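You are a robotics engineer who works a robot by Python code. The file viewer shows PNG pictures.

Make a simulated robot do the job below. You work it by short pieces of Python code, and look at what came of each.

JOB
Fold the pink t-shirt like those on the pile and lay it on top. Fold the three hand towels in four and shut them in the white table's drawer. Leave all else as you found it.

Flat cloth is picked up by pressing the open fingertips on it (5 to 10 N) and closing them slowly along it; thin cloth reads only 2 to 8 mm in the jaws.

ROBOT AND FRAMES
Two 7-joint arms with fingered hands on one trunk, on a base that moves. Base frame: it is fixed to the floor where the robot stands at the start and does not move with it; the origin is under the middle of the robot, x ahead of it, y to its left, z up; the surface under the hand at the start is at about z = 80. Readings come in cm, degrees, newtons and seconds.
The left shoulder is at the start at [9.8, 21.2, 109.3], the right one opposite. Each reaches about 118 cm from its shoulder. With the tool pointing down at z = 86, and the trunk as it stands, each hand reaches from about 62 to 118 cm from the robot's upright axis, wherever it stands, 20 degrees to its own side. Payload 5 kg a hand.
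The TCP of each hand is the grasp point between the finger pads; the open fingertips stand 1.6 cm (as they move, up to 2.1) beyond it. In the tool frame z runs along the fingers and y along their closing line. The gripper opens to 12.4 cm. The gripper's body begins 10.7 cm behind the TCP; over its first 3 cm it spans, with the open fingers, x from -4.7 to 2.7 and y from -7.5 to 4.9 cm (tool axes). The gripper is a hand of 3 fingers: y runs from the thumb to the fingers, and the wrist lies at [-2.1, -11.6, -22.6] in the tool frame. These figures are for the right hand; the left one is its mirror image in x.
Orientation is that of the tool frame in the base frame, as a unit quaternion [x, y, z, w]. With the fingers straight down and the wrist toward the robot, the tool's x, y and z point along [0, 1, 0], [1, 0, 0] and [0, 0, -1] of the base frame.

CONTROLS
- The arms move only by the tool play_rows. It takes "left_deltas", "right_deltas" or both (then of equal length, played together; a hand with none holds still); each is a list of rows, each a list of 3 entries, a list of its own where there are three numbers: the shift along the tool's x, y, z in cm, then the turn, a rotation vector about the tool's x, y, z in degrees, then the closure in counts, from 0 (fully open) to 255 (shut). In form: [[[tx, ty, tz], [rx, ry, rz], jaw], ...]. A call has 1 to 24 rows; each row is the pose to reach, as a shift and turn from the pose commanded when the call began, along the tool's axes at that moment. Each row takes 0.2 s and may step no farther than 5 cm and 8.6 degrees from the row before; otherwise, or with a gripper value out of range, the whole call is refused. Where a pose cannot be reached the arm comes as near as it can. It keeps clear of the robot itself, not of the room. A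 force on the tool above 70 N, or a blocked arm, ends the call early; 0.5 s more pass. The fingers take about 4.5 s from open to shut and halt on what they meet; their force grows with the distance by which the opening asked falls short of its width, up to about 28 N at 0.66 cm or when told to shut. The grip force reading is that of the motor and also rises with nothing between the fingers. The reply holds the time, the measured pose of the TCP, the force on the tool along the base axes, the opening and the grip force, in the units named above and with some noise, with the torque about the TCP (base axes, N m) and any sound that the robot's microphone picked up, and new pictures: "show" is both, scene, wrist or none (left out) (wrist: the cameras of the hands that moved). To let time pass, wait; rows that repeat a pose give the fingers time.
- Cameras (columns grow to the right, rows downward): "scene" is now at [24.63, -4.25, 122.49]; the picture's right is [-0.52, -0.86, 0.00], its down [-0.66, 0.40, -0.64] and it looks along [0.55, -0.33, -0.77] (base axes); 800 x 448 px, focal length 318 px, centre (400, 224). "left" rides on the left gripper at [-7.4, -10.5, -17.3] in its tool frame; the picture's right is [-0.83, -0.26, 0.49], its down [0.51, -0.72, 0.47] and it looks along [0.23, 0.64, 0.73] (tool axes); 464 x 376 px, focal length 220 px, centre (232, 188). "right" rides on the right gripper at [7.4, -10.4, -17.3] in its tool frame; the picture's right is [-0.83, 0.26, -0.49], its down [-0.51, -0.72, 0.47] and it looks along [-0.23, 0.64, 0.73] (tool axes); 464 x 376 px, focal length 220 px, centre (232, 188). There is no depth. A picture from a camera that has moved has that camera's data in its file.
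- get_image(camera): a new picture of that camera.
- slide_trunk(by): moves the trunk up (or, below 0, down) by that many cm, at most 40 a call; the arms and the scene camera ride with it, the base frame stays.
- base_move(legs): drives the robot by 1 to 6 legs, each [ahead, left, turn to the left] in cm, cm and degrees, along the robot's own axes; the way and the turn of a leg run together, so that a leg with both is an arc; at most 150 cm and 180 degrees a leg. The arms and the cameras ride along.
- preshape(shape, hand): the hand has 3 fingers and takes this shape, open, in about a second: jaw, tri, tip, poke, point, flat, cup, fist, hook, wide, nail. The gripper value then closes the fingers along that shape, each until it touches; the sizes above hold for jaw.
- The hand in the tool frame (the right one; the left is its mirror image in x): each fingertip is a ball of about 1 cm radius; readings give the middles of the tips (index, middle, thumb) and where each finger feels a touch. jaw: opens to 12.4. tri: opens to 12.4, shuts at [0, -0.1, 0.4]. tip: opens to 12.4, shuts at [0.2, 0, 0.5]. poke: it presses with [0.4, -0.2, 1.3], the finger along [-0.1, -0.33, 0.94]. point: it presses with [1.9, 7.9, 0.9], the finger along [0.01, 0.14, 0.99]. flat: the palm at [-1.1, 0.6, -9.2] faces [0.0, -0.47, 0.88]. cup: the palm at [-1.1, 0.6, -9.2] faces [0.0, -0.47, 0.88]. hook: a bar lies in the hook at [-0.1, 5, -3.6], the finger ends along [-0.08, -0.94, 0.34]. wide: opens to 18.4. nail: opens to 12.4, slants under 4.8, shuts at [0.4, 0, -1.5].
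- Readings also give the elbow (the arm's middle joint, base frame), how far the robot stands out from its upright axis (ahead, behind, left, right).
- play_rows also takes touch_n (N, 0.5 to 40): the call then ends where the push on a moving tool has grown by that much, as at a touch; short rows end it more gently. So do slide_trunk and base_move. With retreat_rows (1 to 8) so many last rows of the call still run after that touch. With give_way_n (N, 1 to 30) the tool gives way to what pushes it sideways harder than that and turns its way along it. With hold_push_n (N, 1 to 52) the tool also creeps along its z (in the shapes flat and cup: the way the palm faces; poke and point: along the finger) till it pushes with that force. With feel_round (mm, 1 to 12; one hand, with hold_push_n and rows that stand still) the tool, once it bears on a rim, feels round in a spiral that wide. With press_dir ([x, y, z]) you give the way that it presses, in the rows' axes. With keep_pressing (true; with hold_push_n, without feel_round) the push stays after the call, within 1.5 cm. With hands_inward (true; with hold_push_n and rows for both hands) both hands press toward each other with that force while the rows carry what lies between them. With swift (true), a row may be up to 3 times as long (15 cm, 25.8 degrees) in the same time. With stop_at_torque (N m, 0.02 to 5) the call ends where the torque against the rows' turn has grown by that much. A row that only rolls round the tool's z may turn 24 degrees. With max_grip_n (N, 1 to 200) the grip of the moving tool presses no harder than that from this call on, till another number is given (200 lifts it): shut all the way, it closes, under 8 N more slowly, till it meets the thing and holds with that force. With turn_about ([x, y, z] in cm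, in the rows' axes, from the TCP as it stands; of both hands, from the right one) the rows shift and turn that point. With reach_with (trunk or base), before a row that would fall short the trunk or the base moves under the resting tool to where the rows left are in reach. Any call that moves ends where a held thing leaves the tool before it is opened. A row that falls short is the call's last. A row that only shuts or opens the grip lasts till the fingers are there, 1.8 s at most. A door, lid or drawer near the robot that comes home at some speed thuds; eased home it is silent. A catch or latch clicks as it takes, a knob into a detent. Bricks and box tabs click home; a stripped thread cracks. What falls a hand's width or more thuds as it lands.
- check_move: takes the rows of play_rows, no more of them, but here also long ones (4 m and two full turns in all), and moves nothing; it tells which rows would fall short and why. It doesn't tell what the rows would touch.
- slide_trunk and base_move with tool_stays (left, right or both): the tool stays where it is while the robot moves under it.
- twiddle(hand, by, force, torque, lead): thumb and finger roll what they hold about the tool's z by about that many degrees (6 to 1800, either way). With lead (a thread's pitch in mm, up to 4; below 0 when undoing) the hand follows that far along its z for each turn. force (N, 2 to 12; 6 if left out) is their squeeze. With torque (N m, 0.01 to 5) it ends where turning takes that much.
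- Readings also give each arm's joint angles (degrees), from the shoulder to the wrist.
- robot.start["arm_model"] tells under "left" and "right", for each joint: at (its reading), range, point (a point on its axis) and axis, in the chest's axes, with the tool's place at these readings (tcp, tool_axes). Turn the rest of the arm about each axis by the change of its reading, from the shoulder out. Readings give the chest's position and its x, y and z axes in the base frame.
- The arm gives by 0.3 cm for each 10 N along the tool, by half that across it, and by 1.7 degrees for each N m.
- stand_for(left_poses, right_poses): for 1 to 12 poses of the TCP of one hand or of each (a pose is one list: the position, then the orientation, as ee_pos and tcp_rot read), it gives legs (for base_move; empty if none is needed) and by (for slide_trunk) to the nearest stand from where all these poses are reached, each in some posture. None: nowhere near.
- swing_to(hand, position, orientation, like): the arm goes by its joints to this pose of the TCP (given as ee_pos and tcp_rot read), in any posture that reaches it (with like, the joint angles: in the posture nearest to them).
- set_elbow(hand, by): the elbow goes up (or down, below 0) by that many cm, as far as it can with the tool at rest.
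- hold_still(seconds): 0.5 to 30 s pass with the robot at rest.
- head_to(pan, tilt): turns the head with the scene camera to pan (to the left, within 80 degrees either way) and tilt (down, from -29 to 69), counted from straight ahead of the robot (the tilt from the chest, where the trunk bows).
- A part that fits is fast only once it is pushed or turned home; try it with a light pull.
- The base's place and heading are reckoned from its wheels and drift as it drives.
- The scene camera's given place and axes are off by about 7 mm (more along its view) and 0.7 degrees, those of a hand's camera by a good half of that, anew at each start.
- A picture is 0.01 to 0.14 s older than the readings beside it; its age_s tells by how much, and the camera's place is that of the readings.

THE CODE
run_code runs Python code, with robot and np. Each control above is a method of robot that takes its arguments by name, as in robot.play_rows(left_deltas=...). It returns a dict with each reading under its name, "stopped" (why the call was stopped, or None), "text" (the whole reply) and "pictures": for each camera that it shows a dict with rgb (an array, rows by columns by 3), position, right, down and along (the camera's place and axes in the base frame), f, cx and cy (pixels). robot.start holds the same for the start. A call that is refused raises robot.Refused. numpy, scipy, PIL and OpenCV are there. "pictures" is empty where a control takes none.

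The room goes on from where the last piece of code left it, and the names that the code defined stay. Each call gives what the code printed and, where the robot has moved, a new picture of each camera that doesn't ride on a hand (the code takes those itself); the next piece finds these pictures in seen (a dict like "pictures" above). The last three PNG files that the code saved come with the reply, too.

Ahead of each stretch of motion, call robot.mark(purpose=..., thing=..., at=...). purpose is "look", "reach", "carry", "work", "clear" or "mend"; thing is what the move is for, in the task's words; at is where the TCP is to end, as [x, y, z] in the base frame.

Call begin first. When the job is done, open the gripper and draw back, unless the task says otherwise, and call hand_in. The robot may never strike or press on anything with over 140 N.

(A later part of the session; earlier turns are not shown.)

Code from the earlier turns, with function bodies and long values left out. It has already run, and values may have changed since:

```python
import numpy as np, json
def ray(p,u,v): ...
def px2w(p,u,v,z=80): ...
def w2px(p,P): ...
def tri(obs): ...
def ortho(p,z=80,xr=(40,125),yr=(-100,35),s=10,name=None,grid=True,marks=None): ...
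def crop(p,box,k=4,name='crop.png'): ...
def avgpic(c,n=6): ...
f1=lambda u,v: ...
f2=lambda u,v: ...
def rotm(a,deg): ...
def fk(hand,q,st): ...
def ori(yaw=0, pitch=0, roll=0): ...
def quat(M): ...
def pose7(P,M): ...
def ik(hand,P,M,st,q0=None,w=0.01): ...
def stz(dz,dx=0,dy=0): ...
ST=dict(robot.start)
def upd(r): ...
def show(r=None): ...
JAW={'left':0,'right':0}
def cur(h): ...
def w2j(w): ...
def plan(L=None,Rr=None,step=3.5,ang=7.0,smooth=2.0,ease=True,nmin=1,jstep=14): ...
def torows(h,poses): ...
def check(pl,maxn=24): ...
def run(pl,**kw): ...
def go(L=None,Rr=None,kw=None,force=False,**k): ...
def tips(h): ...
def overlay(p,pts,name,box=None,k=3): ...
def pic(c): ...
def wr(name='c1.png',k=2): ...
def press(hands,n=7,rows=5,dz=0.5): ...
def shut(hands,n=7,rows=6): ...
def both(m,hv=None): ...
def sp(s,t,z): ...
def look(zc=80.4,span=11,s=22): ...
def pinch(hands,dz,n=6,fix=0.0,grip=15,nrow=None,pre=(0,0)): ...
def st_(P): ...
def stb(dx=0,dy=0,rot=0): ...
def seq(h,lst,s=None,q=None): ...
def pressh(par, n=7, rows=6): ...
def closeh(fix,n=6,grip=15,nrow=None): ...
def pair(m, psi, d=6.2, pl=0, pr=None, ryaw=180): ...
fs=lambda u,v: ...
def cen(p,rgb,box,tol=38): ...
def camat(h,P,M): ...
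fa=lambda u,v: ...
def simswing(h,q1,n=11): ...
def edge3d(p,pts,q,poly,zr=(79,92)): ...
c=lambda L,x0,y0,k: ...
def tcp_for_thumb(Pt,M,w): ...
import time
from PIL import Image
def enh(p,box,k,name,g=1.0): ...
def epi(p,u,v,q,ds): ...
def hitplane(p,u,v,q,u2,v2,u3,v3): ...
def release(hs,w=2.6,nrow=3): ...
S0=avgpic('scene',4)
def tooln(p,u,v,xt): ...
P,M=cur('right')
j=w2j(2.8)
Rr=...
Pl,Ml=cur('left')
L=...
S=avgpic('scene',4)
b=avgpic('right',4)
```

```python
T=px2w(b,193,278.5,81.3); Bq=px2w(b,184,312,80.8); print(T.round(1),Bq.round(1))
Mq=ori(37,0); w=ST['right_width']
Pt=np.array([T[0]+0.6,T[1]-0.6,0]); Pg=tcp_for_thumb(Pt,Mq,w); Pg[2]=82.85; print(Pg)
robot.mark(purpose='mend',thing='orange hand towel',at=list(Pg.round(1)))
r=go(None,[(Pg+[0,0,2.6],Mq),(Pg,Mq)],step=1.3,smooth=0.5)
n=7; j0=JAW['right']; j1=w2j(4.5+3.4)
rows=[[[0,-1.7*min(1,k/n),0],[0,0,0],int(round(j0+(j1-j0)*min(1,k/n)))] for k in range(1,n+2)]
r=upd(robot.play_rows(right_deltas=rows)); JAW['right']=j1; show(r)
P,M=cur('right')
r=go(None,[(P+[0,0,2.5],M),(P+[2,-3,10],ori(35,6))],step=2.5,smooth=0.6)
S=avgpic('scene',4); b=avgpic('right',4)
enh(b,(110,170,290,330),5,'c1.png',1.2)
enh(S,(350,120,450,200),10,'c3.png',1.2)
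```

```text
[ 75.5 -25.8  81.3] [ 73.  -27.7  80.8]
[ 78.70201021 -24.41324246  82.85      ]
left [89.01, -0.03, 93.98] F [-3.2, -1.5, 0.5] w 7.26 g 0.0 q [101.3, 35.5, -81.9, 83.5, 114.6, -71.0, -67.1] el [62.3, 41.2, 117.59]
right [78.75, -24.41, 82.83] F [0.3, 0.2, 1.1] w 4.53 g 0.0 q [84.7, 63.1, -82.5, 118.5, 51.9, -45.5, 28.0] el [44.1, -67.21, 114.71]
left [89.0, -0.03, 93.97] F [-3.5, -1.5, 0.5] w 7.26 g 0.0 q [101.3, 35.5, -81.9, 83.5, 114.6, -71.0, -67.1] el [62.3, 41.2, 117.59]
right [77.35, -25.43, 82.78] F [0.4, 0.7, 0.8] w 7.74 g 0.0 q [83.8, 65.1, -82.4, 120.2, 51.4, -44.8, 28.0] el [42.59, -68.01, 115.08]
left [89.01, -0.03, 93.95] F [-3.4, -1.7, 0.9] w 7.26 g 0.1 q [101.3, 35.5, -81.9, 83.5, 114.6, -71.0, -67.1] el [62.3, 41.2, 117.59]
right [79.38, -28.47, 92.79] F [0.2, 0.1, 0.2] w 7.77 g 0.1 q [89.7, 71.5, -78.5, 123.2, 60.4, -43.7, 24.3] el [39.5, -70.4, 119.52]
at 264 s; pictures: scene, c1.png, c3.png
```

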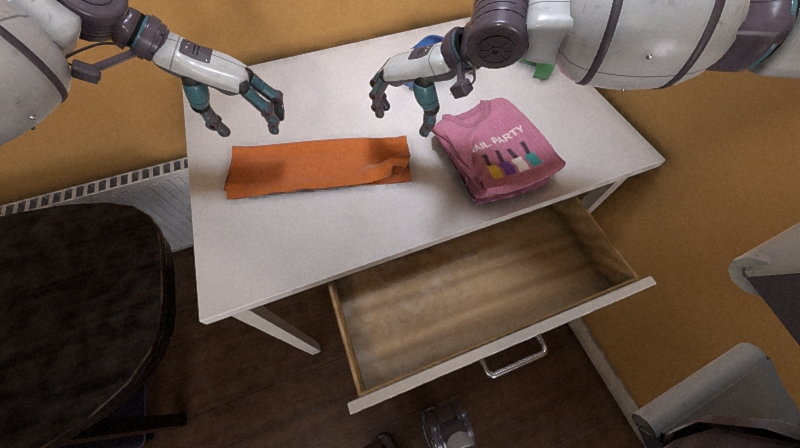

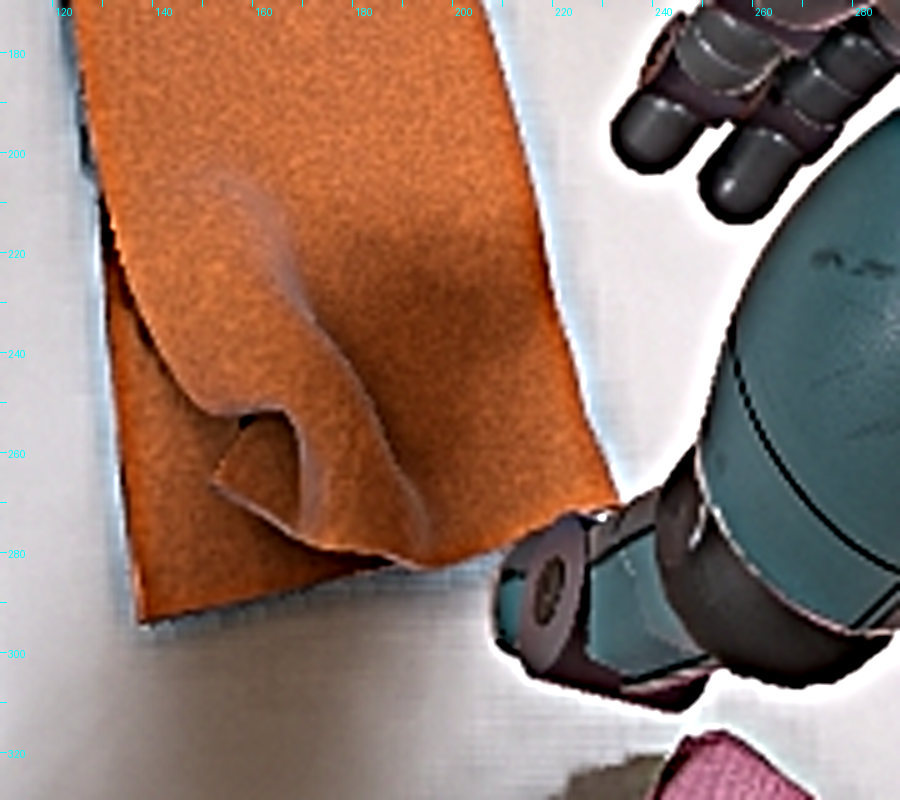

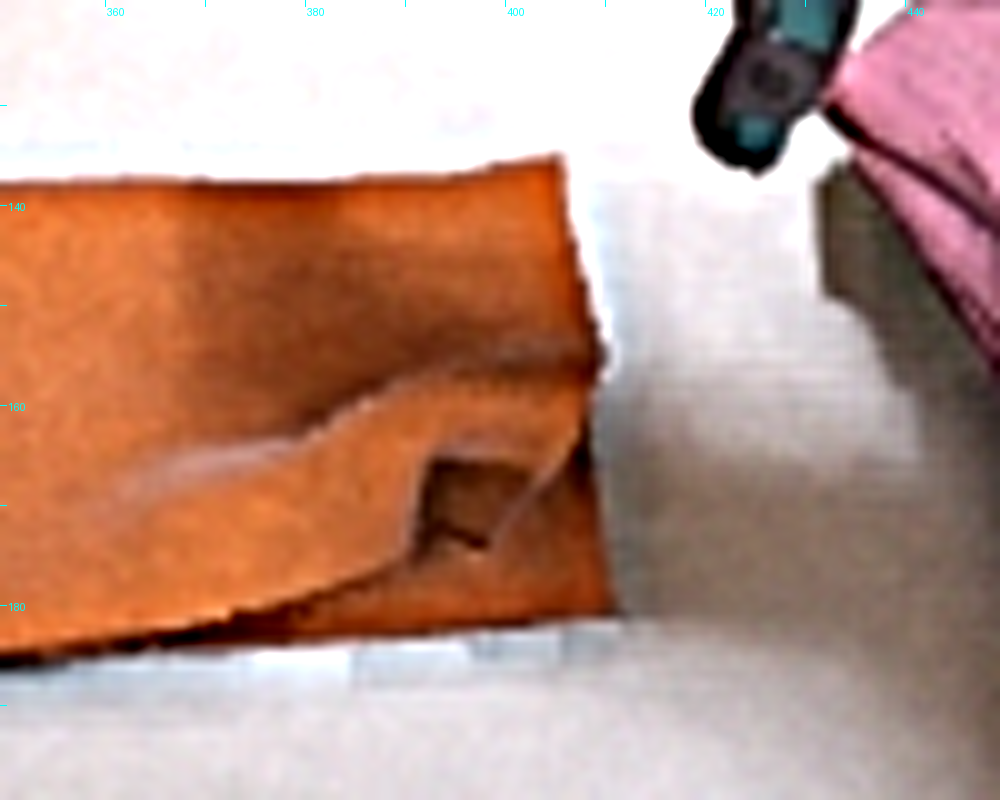

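```python
T=px2w(b,152.5,266,81.2); print(T.round(1))
Mq=ori(37,2); w=4.5
Pt=np.array([T[0]+0.7,T[1]-0.4,0]); Pg=tcp_for_thumb(Pt,Mq,w); Pg[2]=82.8
robot.mark(purpose='mend',thing='orange hand towel',at=list(Pg.round(1)))
r=go(None,[(Pg+[0,0,3],Mq,w2j(w)),(Pg,Mq)],step=2.0,smooth=0.5)
pressh({'right':(0,0,0.15)},n=5,rows=4)
n=7; j0=JAW['right']; j1=w2j(4.5+3.3)
rows=[[[0,-1.65*min(1,k/n),0],[0,0,0],int(round(j0+(j1-j0)*min(1,k/n)))] for k in range(1,n+2)]
r=upd(robot.play_rows(right_deltas=rows,hold_push_n=5)); JAW['right']=j1; show(r)
b1=avgpic('right',2); enh(b1,(150,190,290,330),6,'c2.png',1.2)
P,M=cur('right')
r=go(None,[(P+[0,0,2.5],M),(P+[2,-3,10],ori(35,6))],step=2.5,smooth=0.6)
S=avgpic('scene',4); b=avgpic('right',4)
enh(b,(110,170,290,330),5,'c1.png',1.2)
ortho(S,81,(65,105),(-40,25),16,'c3.png')
```

```text
[ 75.6 -25.8  81.2]
left [89.01, -0.02, 94.01] F [-3.5, -1.8, 0.7] w 7.26 g 0.1 q [101.2, 35.5, -81.9, 83.5, 114.6, -71.0, -67.2] el [62.21, 41.1, 117.7]
right [78.94, -24.1, 82.8] F [0.1, 0.0, 1.3] w 4.36 g 0.0 q [83.6, 63.6, -82.1, 118.5, 50.6, -42.5, 28.2] el [43.5, -67.4, 114.51]
left [89.0, -0.02, 94.0] F [-3.5, -1.5, 0.7] w 7.26 g 0.0 q [101.2, 35.5, -81.9, 83.4, 114.6, -71.0, -67.2] el [62.21, 41.1, 117.7]
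right [78.98, -24.1, 82.65] F [0.5, 0.5, 4.2] w 4.53 g 0.0 q [83.4, 63.5, -82.1, 118.4, 50.4, -42.5, 28.3] el [43.61, -67.29, 114.4]
[('right', [-0.15, 0.11, 0.0])]
left [88.96, -0.04, 94.02] F [-3.5, -1.7, 0.7] w 7.26 g 0.0 q [101.2, 35.5, -81.9, 83.4, 114.6, -71.0, -67.2] el [62.31, 41.11, 117.7]
right [77.55, -25.15, 82.57] F [-0.3, 0.2, 5.3] w 6.71 g 15.0 q [82.6, 65.4, -82.0, 120.0, 50.1, -42.2, 28.3] el [42.21, -68.1, 114.9]
STOPPED: stopped in row 4 (right hand): the held thing left the tool; the commanded pose is now the measured one
left [89.01, -0.03, 93.99] F [-3.4, -1.6, 0.6] w 7.26 g 0.1 q [101.2, 35.5, -81.9, 83.4, 114.6, -71.0, -67.2] el [62.2, 41.11, 117.7]
right [78.33, -26.21, 87.53] F [0.4, 0.3, 0.3] w 6.51 g 0.1 q [85.3, 67.9, -79.4, 122.0, 55.0, -43.8, 26.3] el [41.2, -69.11, 116.9]
at 271 s; pictures: scene, c2.png, c1.png, c3.png
```

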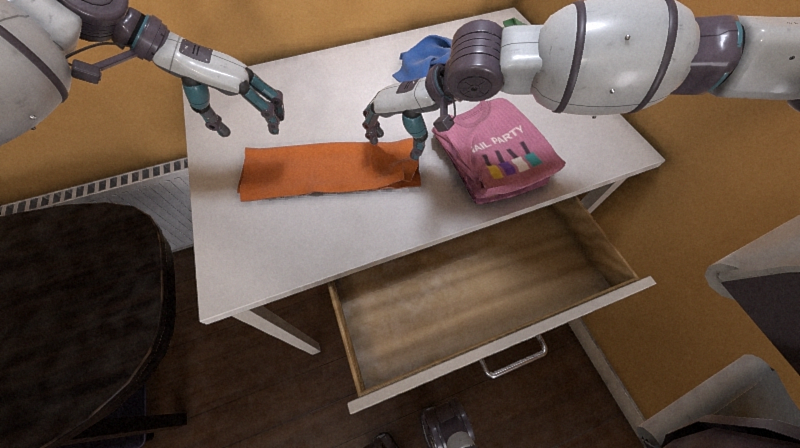

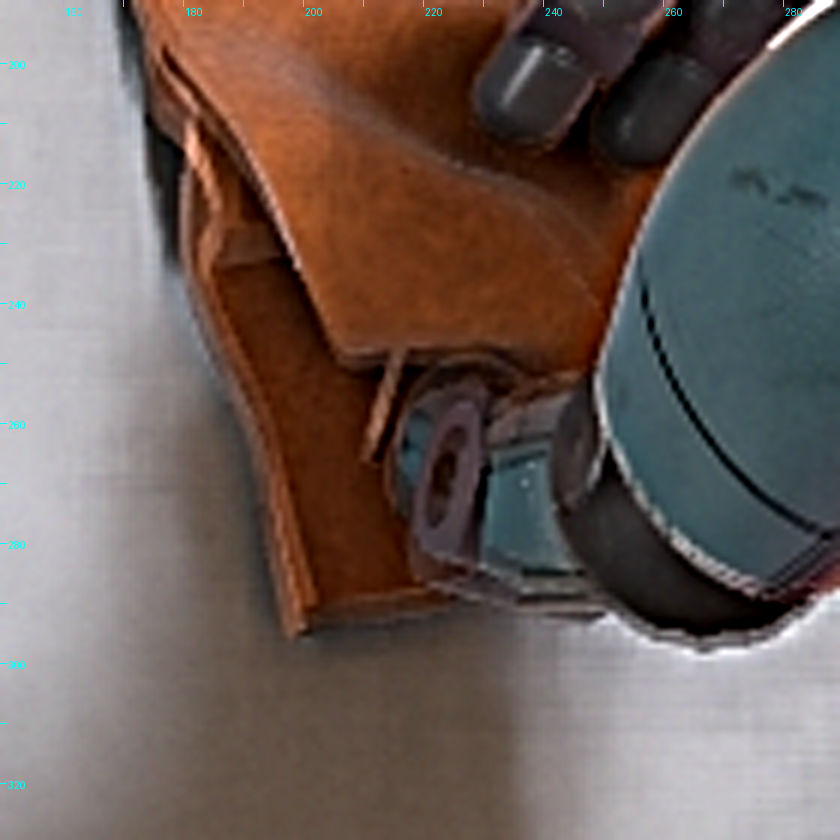

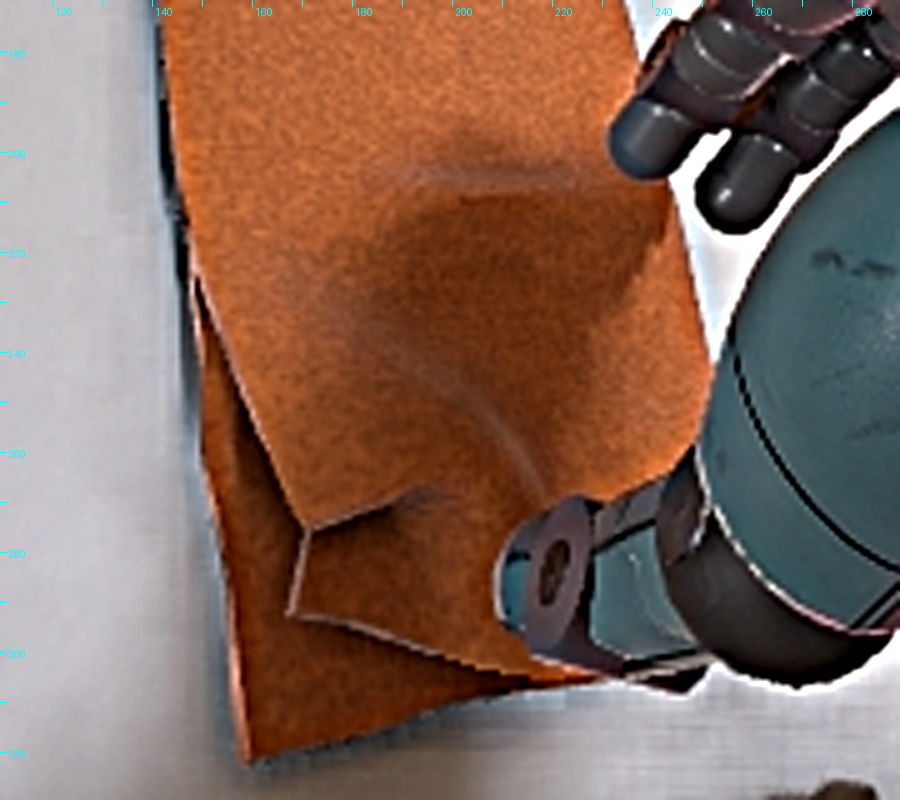

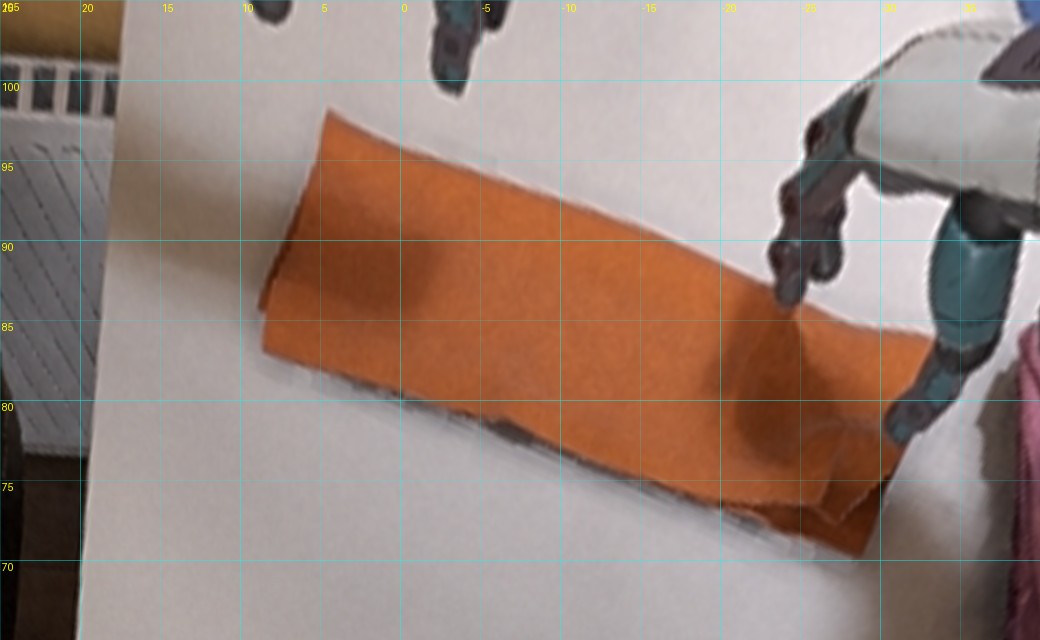

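```python
enh(S0,(380,10,570,100),8,'c3.png',1.2)
Image.fromarray(b['rgb']).resize((928,752),Image.LANCZOS).save('c1.png')
a=avgpic('left',4); Image.fromarray(a['rgb']).resize((928,752),Image.LANCZOS).save('c2.png')
```

```text
at 271 s; pictures: c3.png, c1.png, c2.png
```

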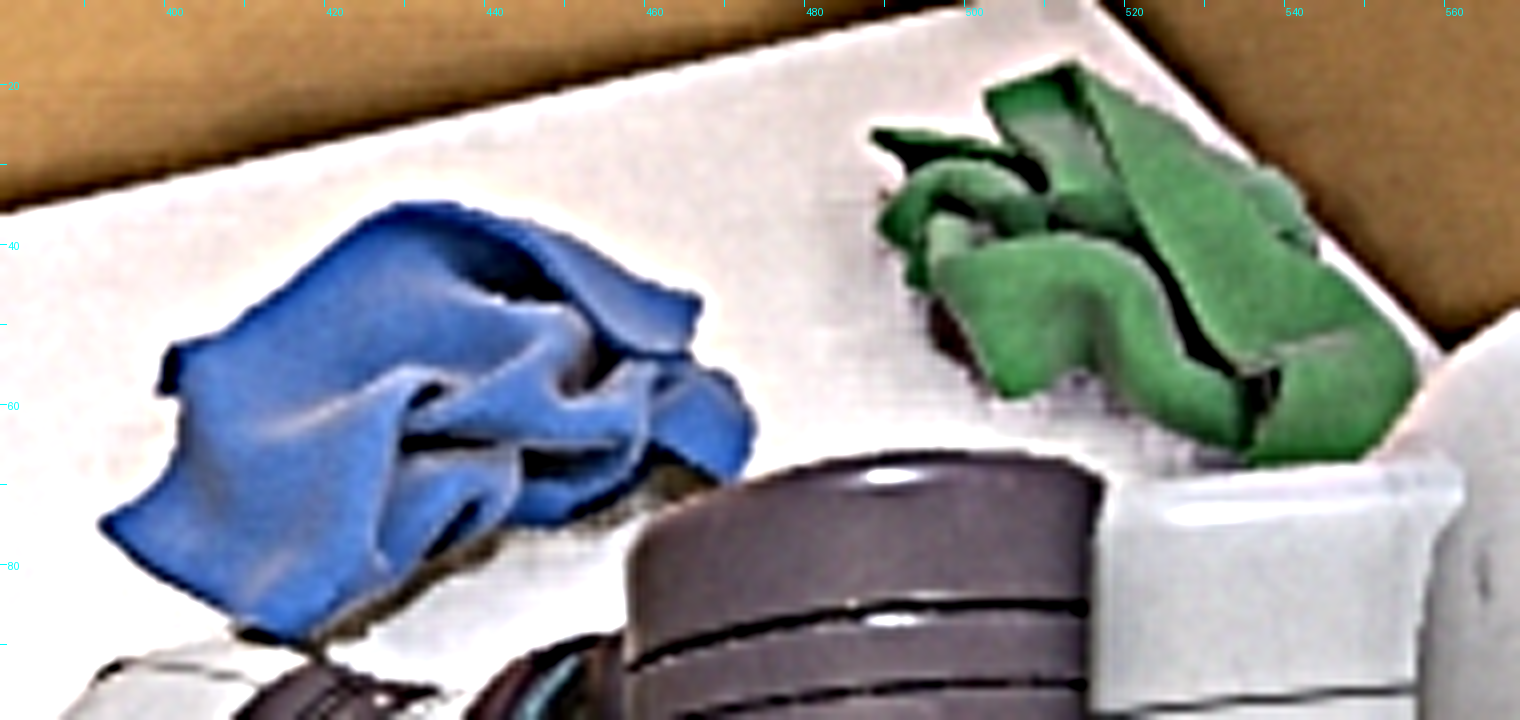

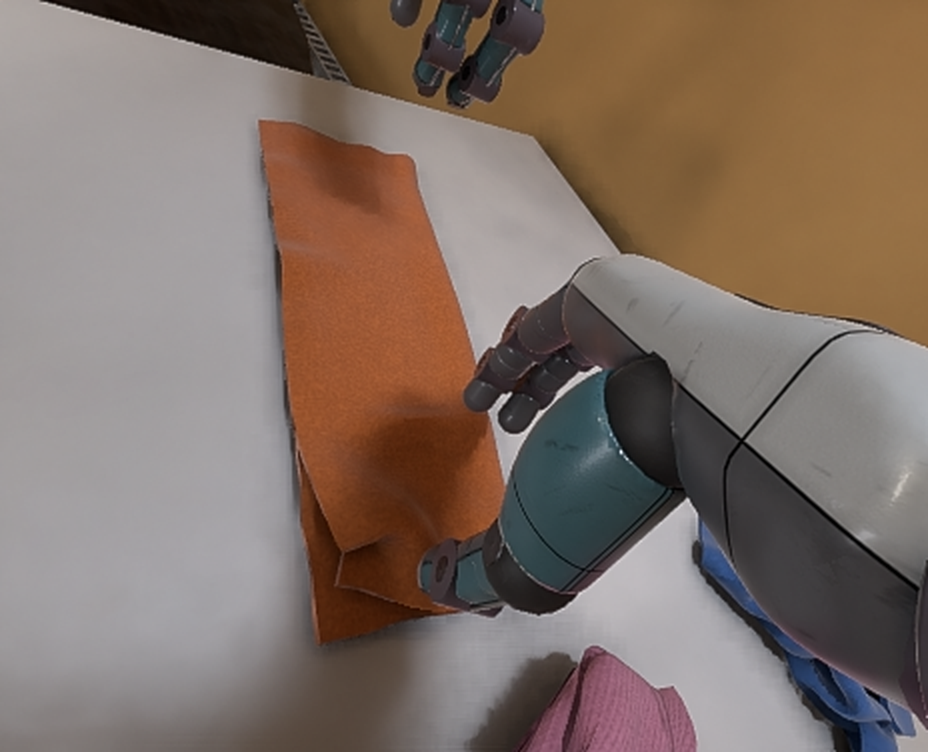

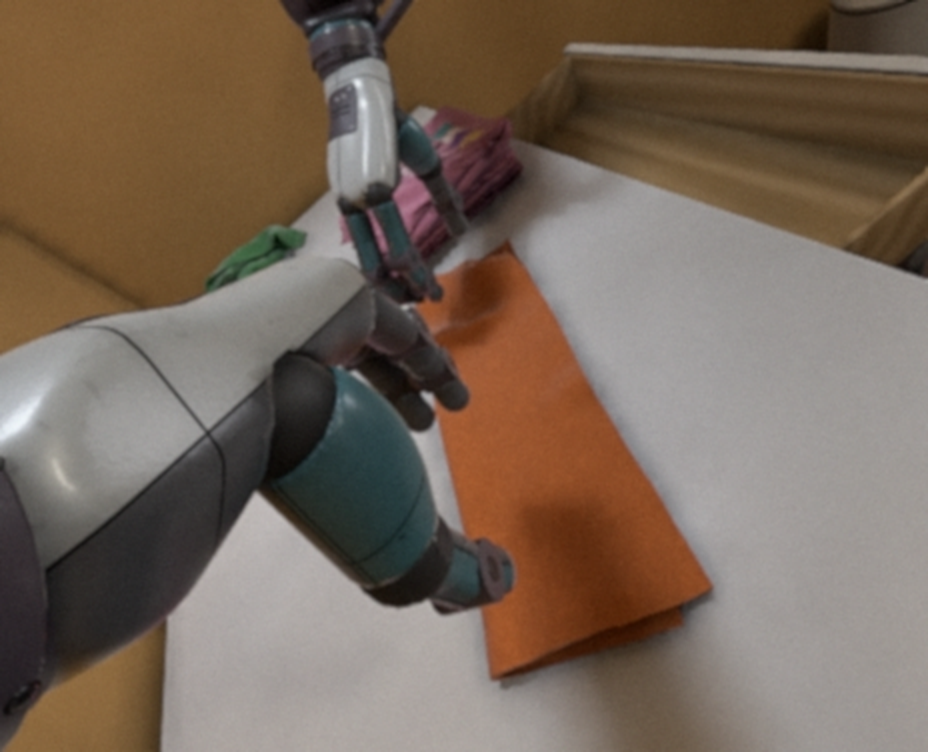

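```python
JAW['right']=w2j(6.5)
Ml=ori(-111,0); Pm=np.array([83.8,-12.0,82.5])
L=[((87,-5,90),Ml),(Pm+[0.3,0.8,3],Ml),(Pm,Ml)]
Rr=[((83,-32,95),ori(33,10),w2j(6)),((91,-44,98),ori(30,14),w2j(5)),((96,-52,98),ori(30,15),w2j(4.5))]
robot.mark(purpose='reach',thing='orange hand towel',at=list(Pm))
r=go(L,Rr,smooth=0.8,step=3.2)
pressh({'left':(0,0,0.35)},n=6,rows=4)
robot.mark(purpose='work',thing='orange hand towel',at=list(Pm))
r=closeh({'left':0},n=6,grip=20)
S=avgpic('scene',3); a,b=wr()
enh(S,(220,80,440,220),6,'c3.png',1.1)
```

```text
left [83.83, -12.0, 82.46] F [-3.2, -1.5, 1.0] w 7.26 g 0.2 q [94.8, 25.6, -87.1, 83.7, 105.5, -61.7, -62.5] el [64.42, 33.69, 111.9]
right [96.06, -51.93, 98.02] F [0.4, 0.2, 0.5] w 4.51 g 0.1 q [89.4, 72.1, -69.7, 88.4, 102.7, -36.6, -25.6] el [39.11, -70.62, 120.31]
left [83.84, -12.01, 82.17] F [-3.4, -1.7, 4.3] w 7.37 g 0.1 q [94.5, 25.5, -87.0, 83.4, 105.5, -61.7, -62.9] el [64.32, 33.61, 111.6]
right [96.04, -51.94, 98.04] F [0.3, 0.2, 0.5] w 4.51 g 0.1 q [89.4, 72.1, -69.8, 88.5, 102.7, -36.6, -25.5] el [39.01, -70.6, 120.31]
[('left', [0.2, -0.5, 0.1])]
left [83.83, -12.08, 82.07] F [-4.4, -3.0, 6.5] w 1.74 g 20.0 q [94.3, 25.4, -86.9, 83.3, 105.3, -61.6, -62.9] el [64.3, 33.51, 111.49]
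right [96.02, -51.94, 98.07] F [0.0, 0.3, 0.5] w 4.51 g 0.0 q [89.4, 72.1, -69.8, 88.5, 102.7, -36.6, -25.5] el [39.01, -70.6, 120.31]
[('left', [[-0.87, 1.61, 0.43], [1.53, 1.81, 0.42], [-0.26, -1.1, 0.18]])]
at 282 s; pictures: scene, c1.png, c3.png
```

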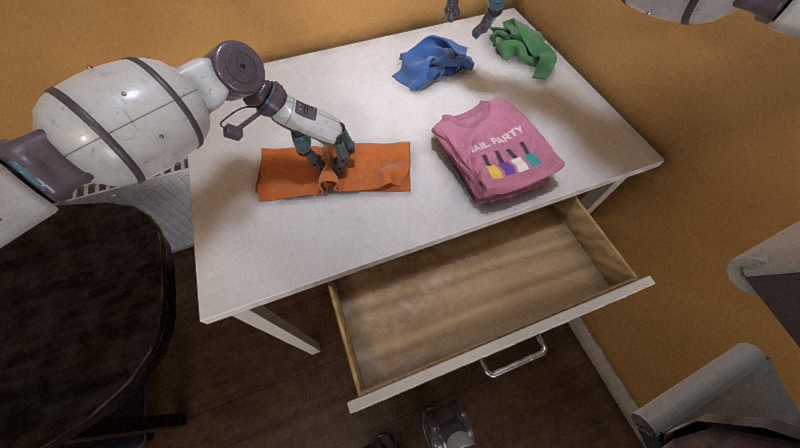

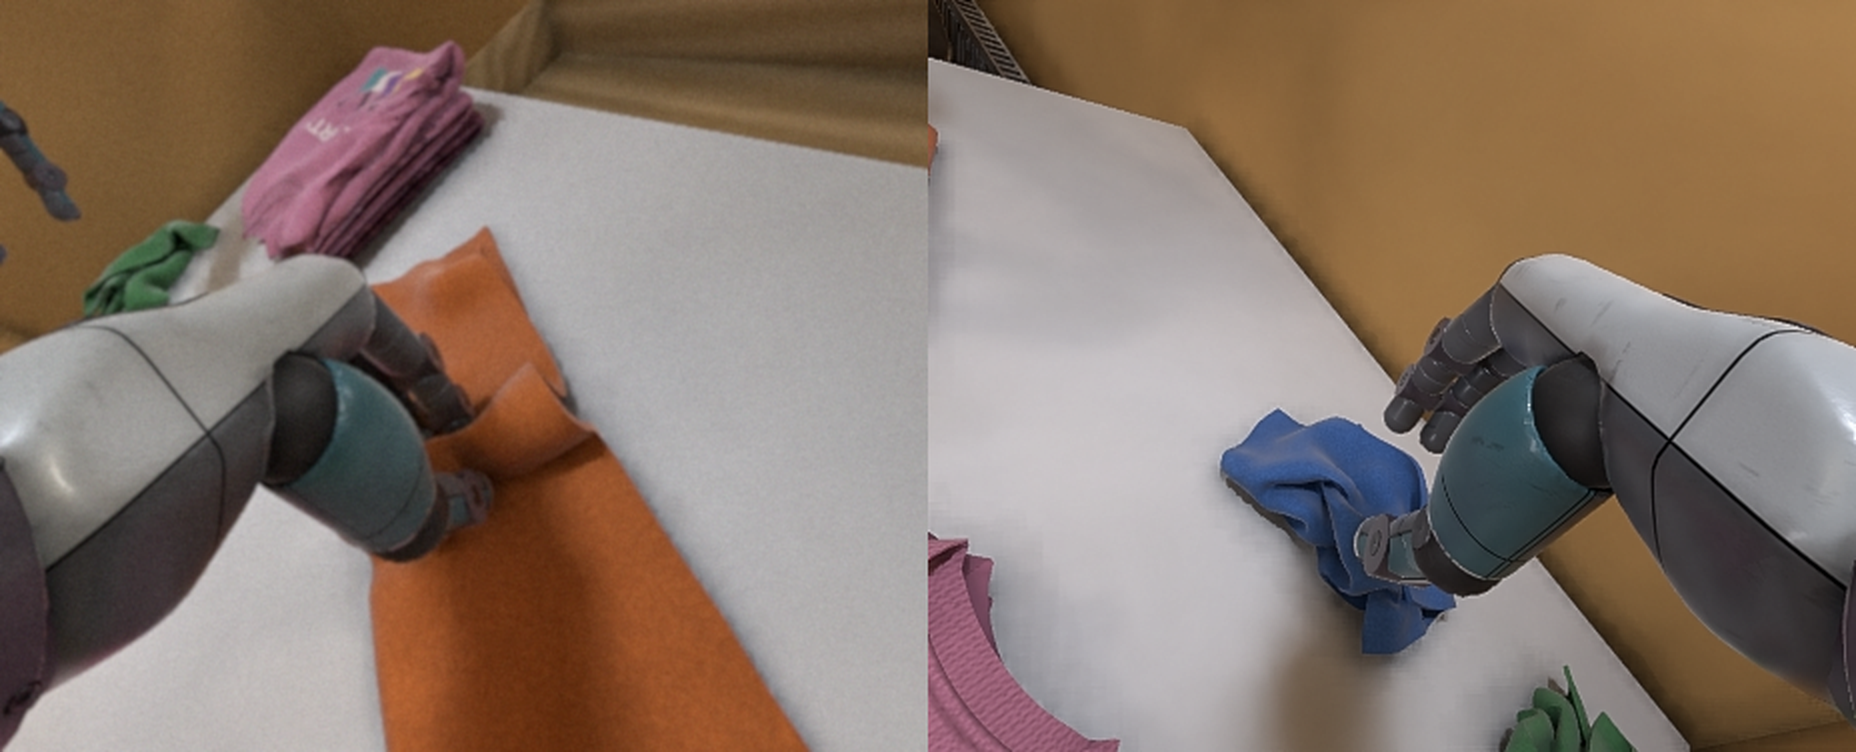

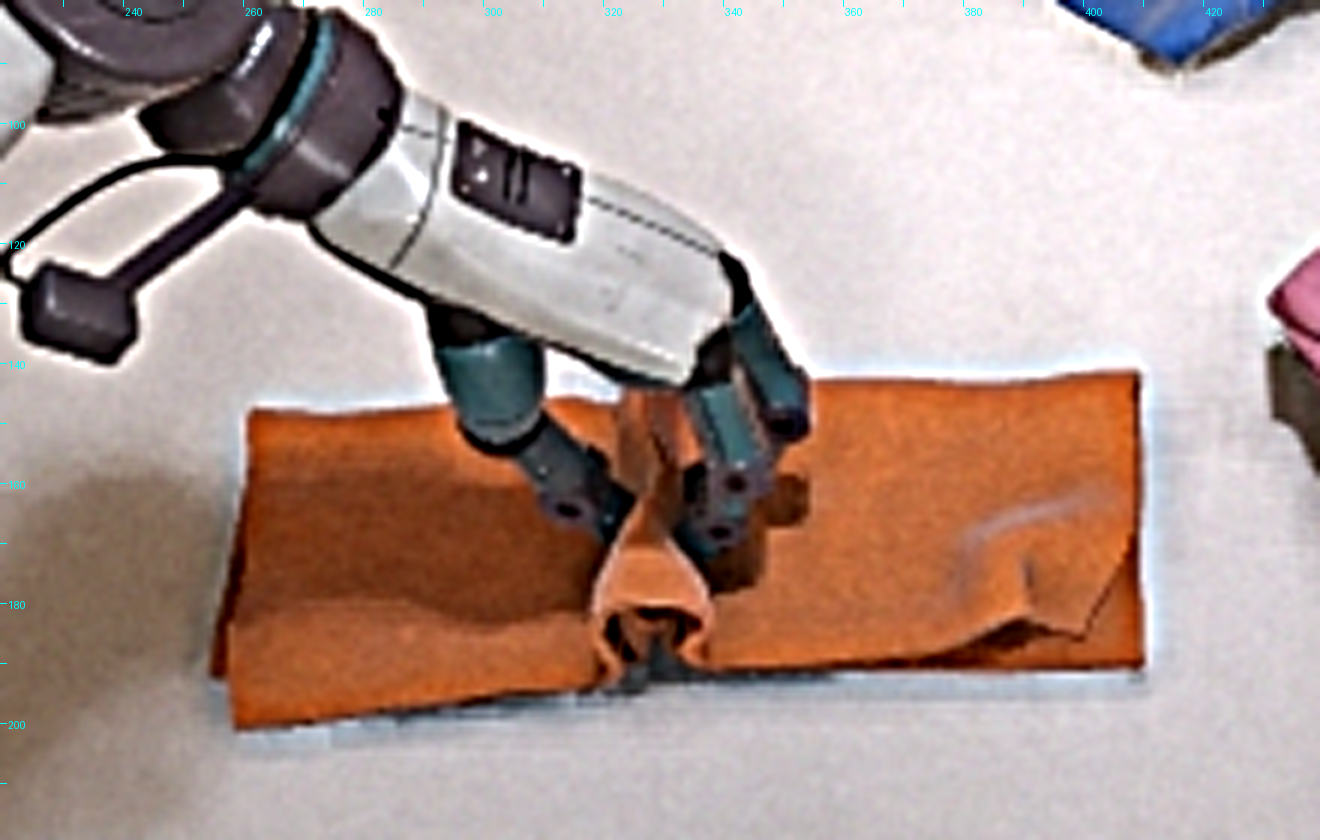

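```python
W=[((83.8,-12,92),ori(-110,0)),((79,-14,101),ori(-105,0)),((66,-22,102),ori(-100,0)),((52,-30,101),ori(-95,0)),((46,-42,96),ori(-94,0)),((44.8,-53,90),ori(-94,0)),((45.2,-48,84),ori(-94,10)),((45.6,-41,77),ori(-94,22)),((46,-36,72),ori(-94,30))]
print(check(plan(W,None))[1][:500]); seq('left',W)
```

```text
every row is in reach
left fingertips at the last pose, as now bent (base frame): [[45.0, -37.3, 72.0], [47.3, -37.7, 72.1], [45.8, -34.9, 70.8]]
  left [ 84. -12.  92.] [101.  27. -85.  88. 108. -66. -56.] err 0.0 el [ 65.  35. 116.]
  left [ 79 -14 101] [107.  29. -83.  99. 106. -64. -40.] err 0.0 el [ 65.  37. 121.]
  left [ 66 -22 102] [108.  25. -85. 116.  92. -58. -11.] err 0.0 el [ 67.  33. 122.]
  left [ 52 -30 101] [105.  13. -86. 126.  71. -62.  20.] err 0.0 el [ 69.  23. 119.]
  left [ 46 -42  96] [100.  -4. -92. 117.  59. -63.  30.] err 0.0 el [ 68.   9. 115.]
  left [ 45. -53.  90.] [ 95. -16. -96. 100.  56. -59.  27.] err 0.0 el [ 65.  -1. 112.]
  left [ 45. -48.  84.] [  87.   -5. -100.  108.   42.  -49.   28.] err 0.0 el [ 64.   9. 104.]
  left [ 46. -41.  77.] [  76.   10. -101.  112.   28.  -33.   23.] err 0.0 el [59. 21. 96.]
  left [ 46 -36  72] [  70.   19. -102.  111.   23.  -17.   19.] err 0.0 el [55. 28. 94.]
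at 282 s; pictures: scene
```

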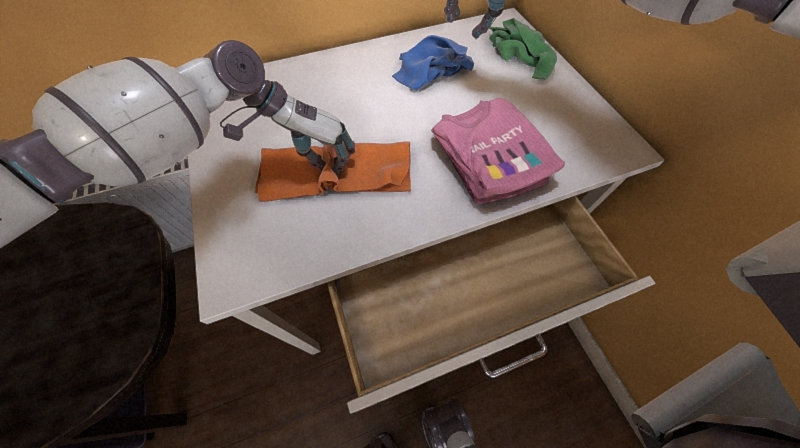

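```python
robot.mark(purpose='carry',thing='orange hand towel',at=[46,-36,72])
r=go([((83.8,-12,92),ori(-110,0)),((80,-13.5,102),ori(-105,0)),((66,-22,102.5),ori(-100,0)),((53,-29,101.5),ori(-95,0)),((46,-40,98),ori(-94,0))],None,step=2.8)
time.sleep(0.8)
S=avgpic('scene',3); a=avgpic('left',3)
Image.fromarray(a['rgb']).resize((928,752),Image.LANCZOS).save('c1.png')
Image.fromarray(S['rgb']).resize((1600,896),Image.LANCZOS).save('c3.png')
```

```text
left [46.0, -40.06, 98.12] F [-3.2, -1.0, -0.5] w 1.36 g 19.9 q [105.9, -2.4, -92.5, 119.7, 62.1, -60.2, 33.0] el [69.39, 10.7, 119.2]
right [96.04, -51.93, 97.92] F [-0.5, 0.4, -0.7] w 4.51 g 0.1 q [89.6, 72.2, -69.7, 88.6, 102.6, -36.8, -25.3] el [39.11, -70.6, 120.2]
at 289 s; pictures: scene, c1.png, c3.png
```

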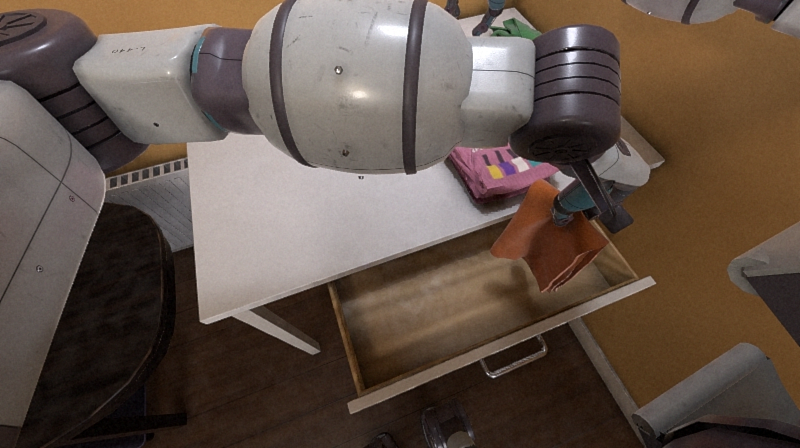

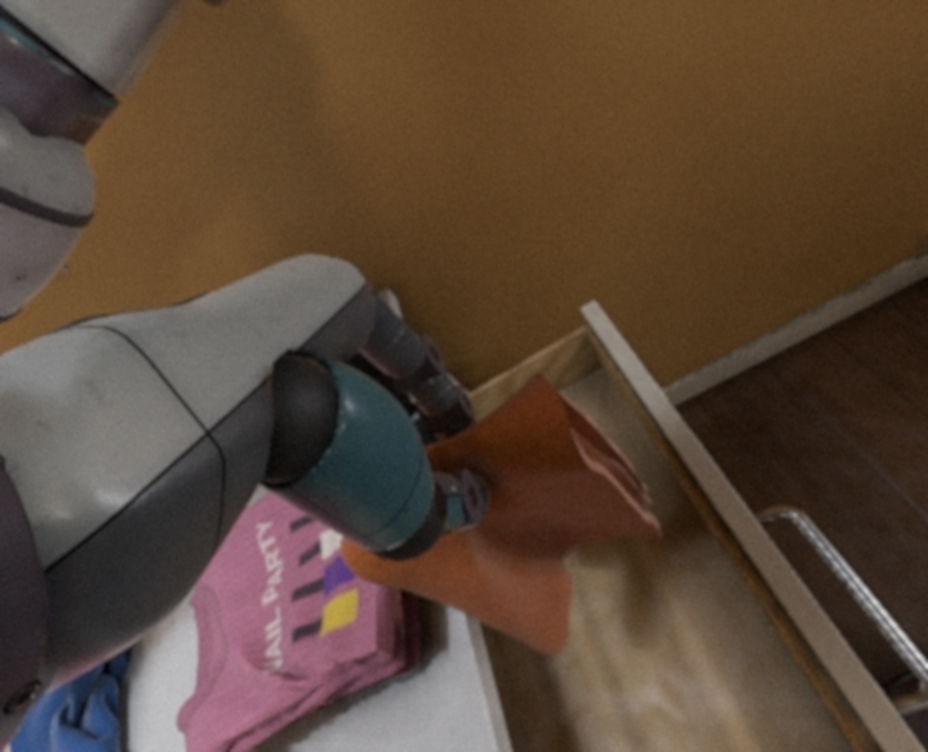

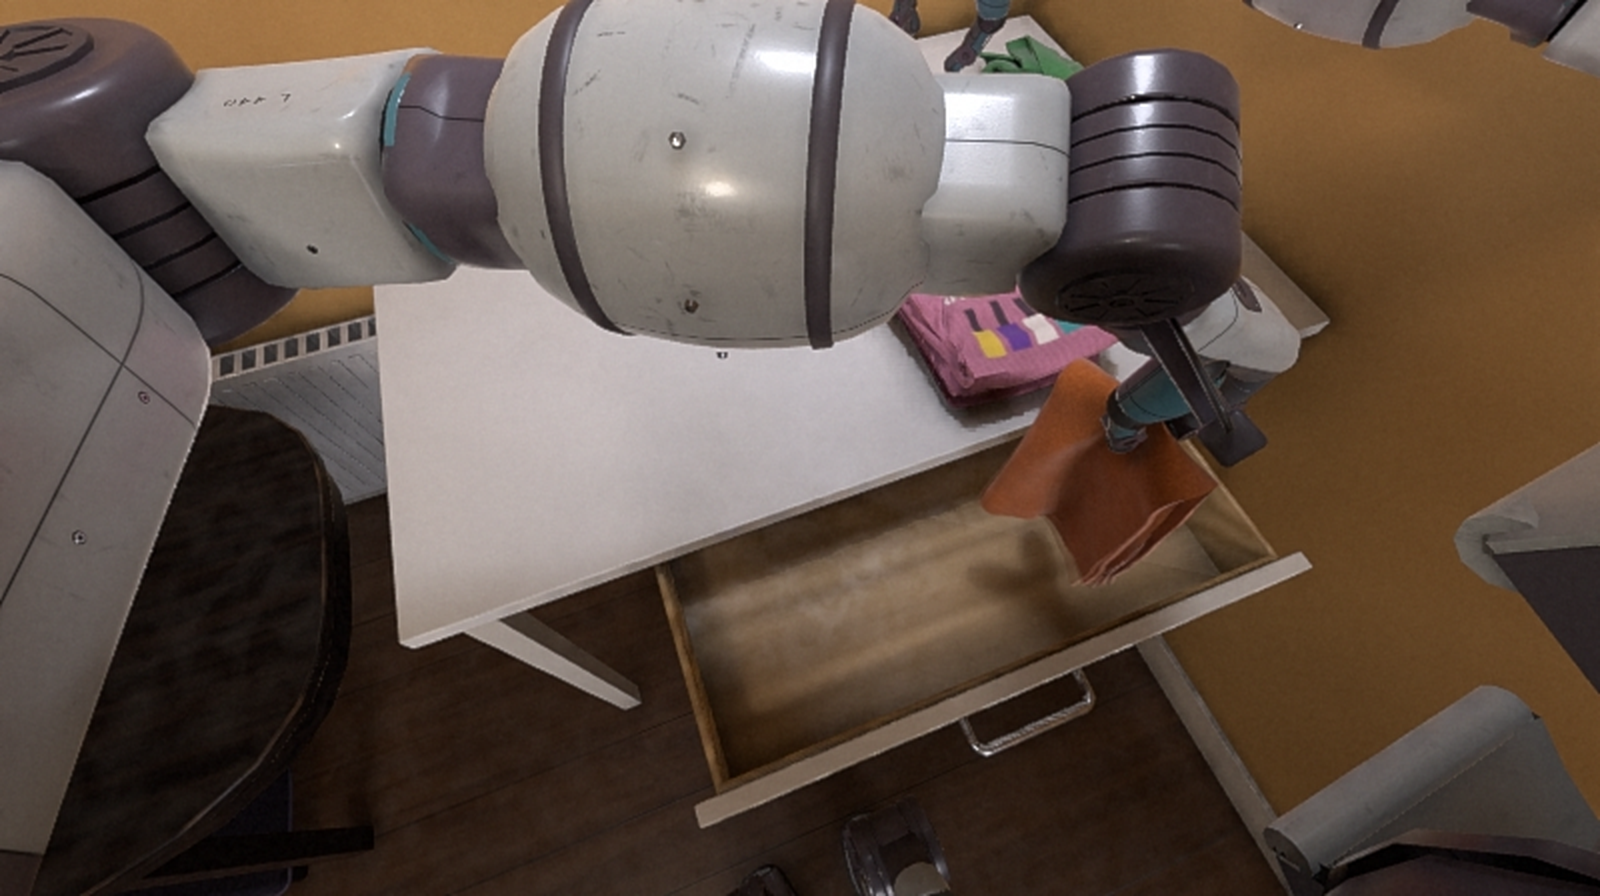

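```python
S=avgpic('scene',6); a=avgpic('left',6)
enh(S,(480,170,620,305),7,'c3.png',1.3); enh(a,(160,170,350,340),5,'c1.png',1.5)
for n,u,v in [('far',(280,325),(491,253)),('near',(330,267),(539,292)),('mid',(283,282),(522,258)),('topnear',(271,188),(607,242)),('topfar',(173,275),(540,180))]:
    X,res=tri([(a,*u),(S,*v)]); print(n,X.round(1),np.round(res,2))
```

```text
far [ 49.5 -33.8  82.2] [0.28 0.28]
near [ 39.5 -37.3  82.5] [0.64 0.64]
mid [ 46.  -37.9  83.9] [0.51 0.51]
topnear [ 40.  -42.9  97.3] [0.51 0.51]
topfar [ 51.3 -38.2 100.8] [0.24 0.24]
at 292 s; pictures: c3.png, c1.png
```

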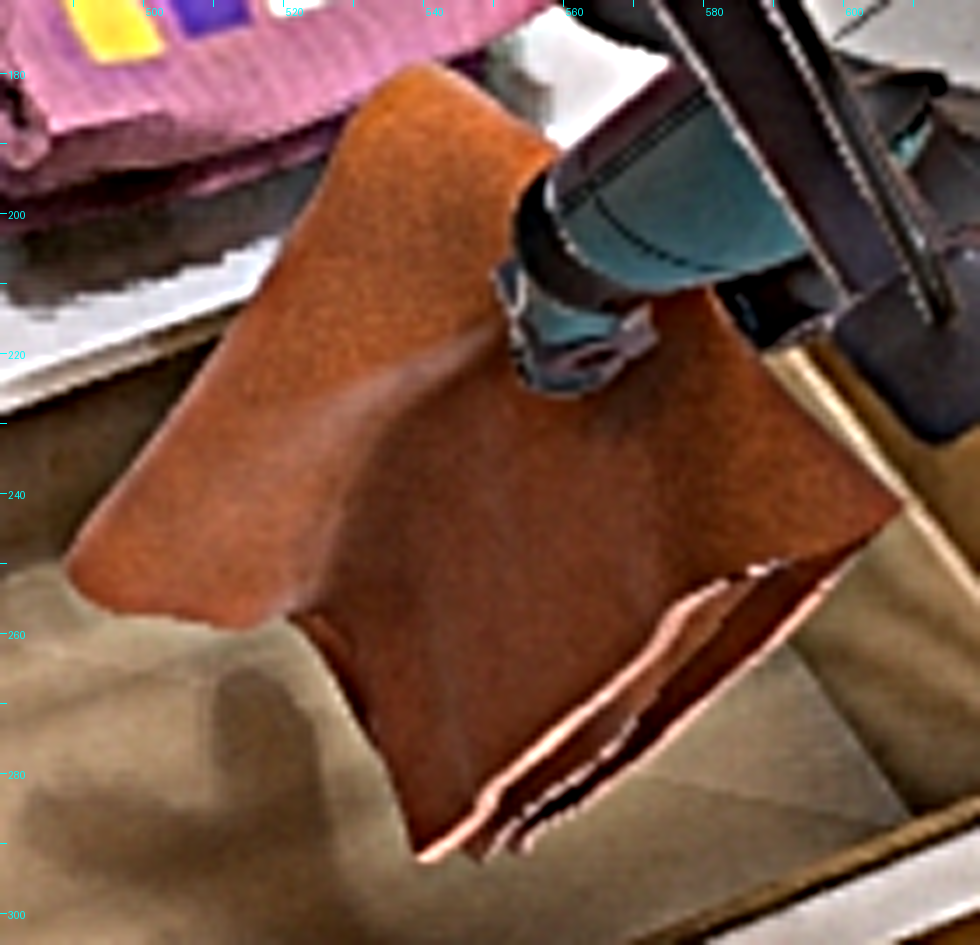

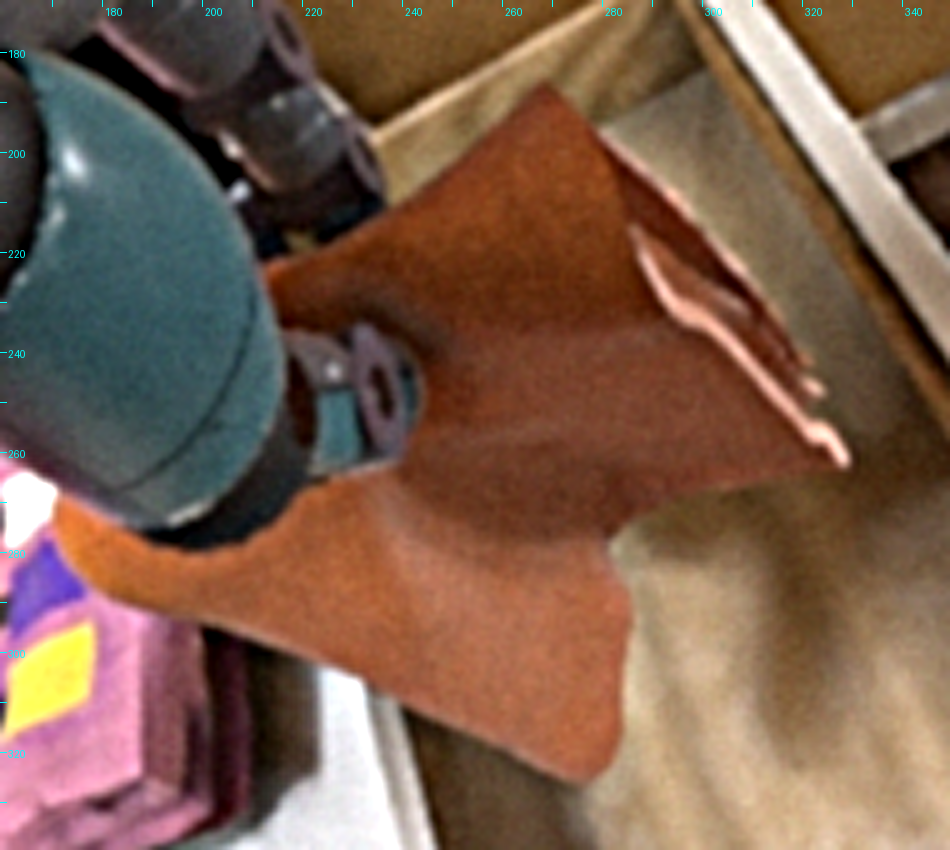

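```python
W=[((45.0,-49,92),ori(-94,5)),((44.8,-52.5,87.3),ori(-94,10)),((45.0,-48,84.6),ori(-94,16)),((45.3,-42.5,80.8),ori(-94,24)),((45.6,-37.5,76),ori(-94,31)),((45.9,-33.5,72.4),ori(-94,35))]
print(check(plan(W,None))[1][:300])
r=go(W[:4],None,step=2.0,smooth=1.0,ang=5)
print(ST['left_elbow'])
S=avgpic('scene',3); a=avgpic('left',3)
Image.fromarray(a['rgb']).resize((928,752),Image.LANCZOS).save('c1.png')
```

```text
every row is in reach
left fingertips at the last pose, as now bent (base frame): [[45.0, -34.9, 73.0], [47.4, -35.2, 73.1], [46.1, -32.6, 71.6]]
left [45.34, -42.49, 80.79] F [-3.0, -0.8, 0.3] w 1.36 g 19.6 q [71.1, 9.3, -94.2, 114.3, 32.3, -37.8, 15.2] el [56.71, 20.51, 93.49]
right [96.07, -51.95, 98.0] F [0.2, 0.3, 0.5] w 4.51 g 0.1 q [89.6, 72.2, -69.7, 88.6, 102.6, -36.7, -25.3] el [39.01, -70.6, 120.19]
[56.71, 20.51, 93.49]
at 296 s; pictures: scene, c1.png
```

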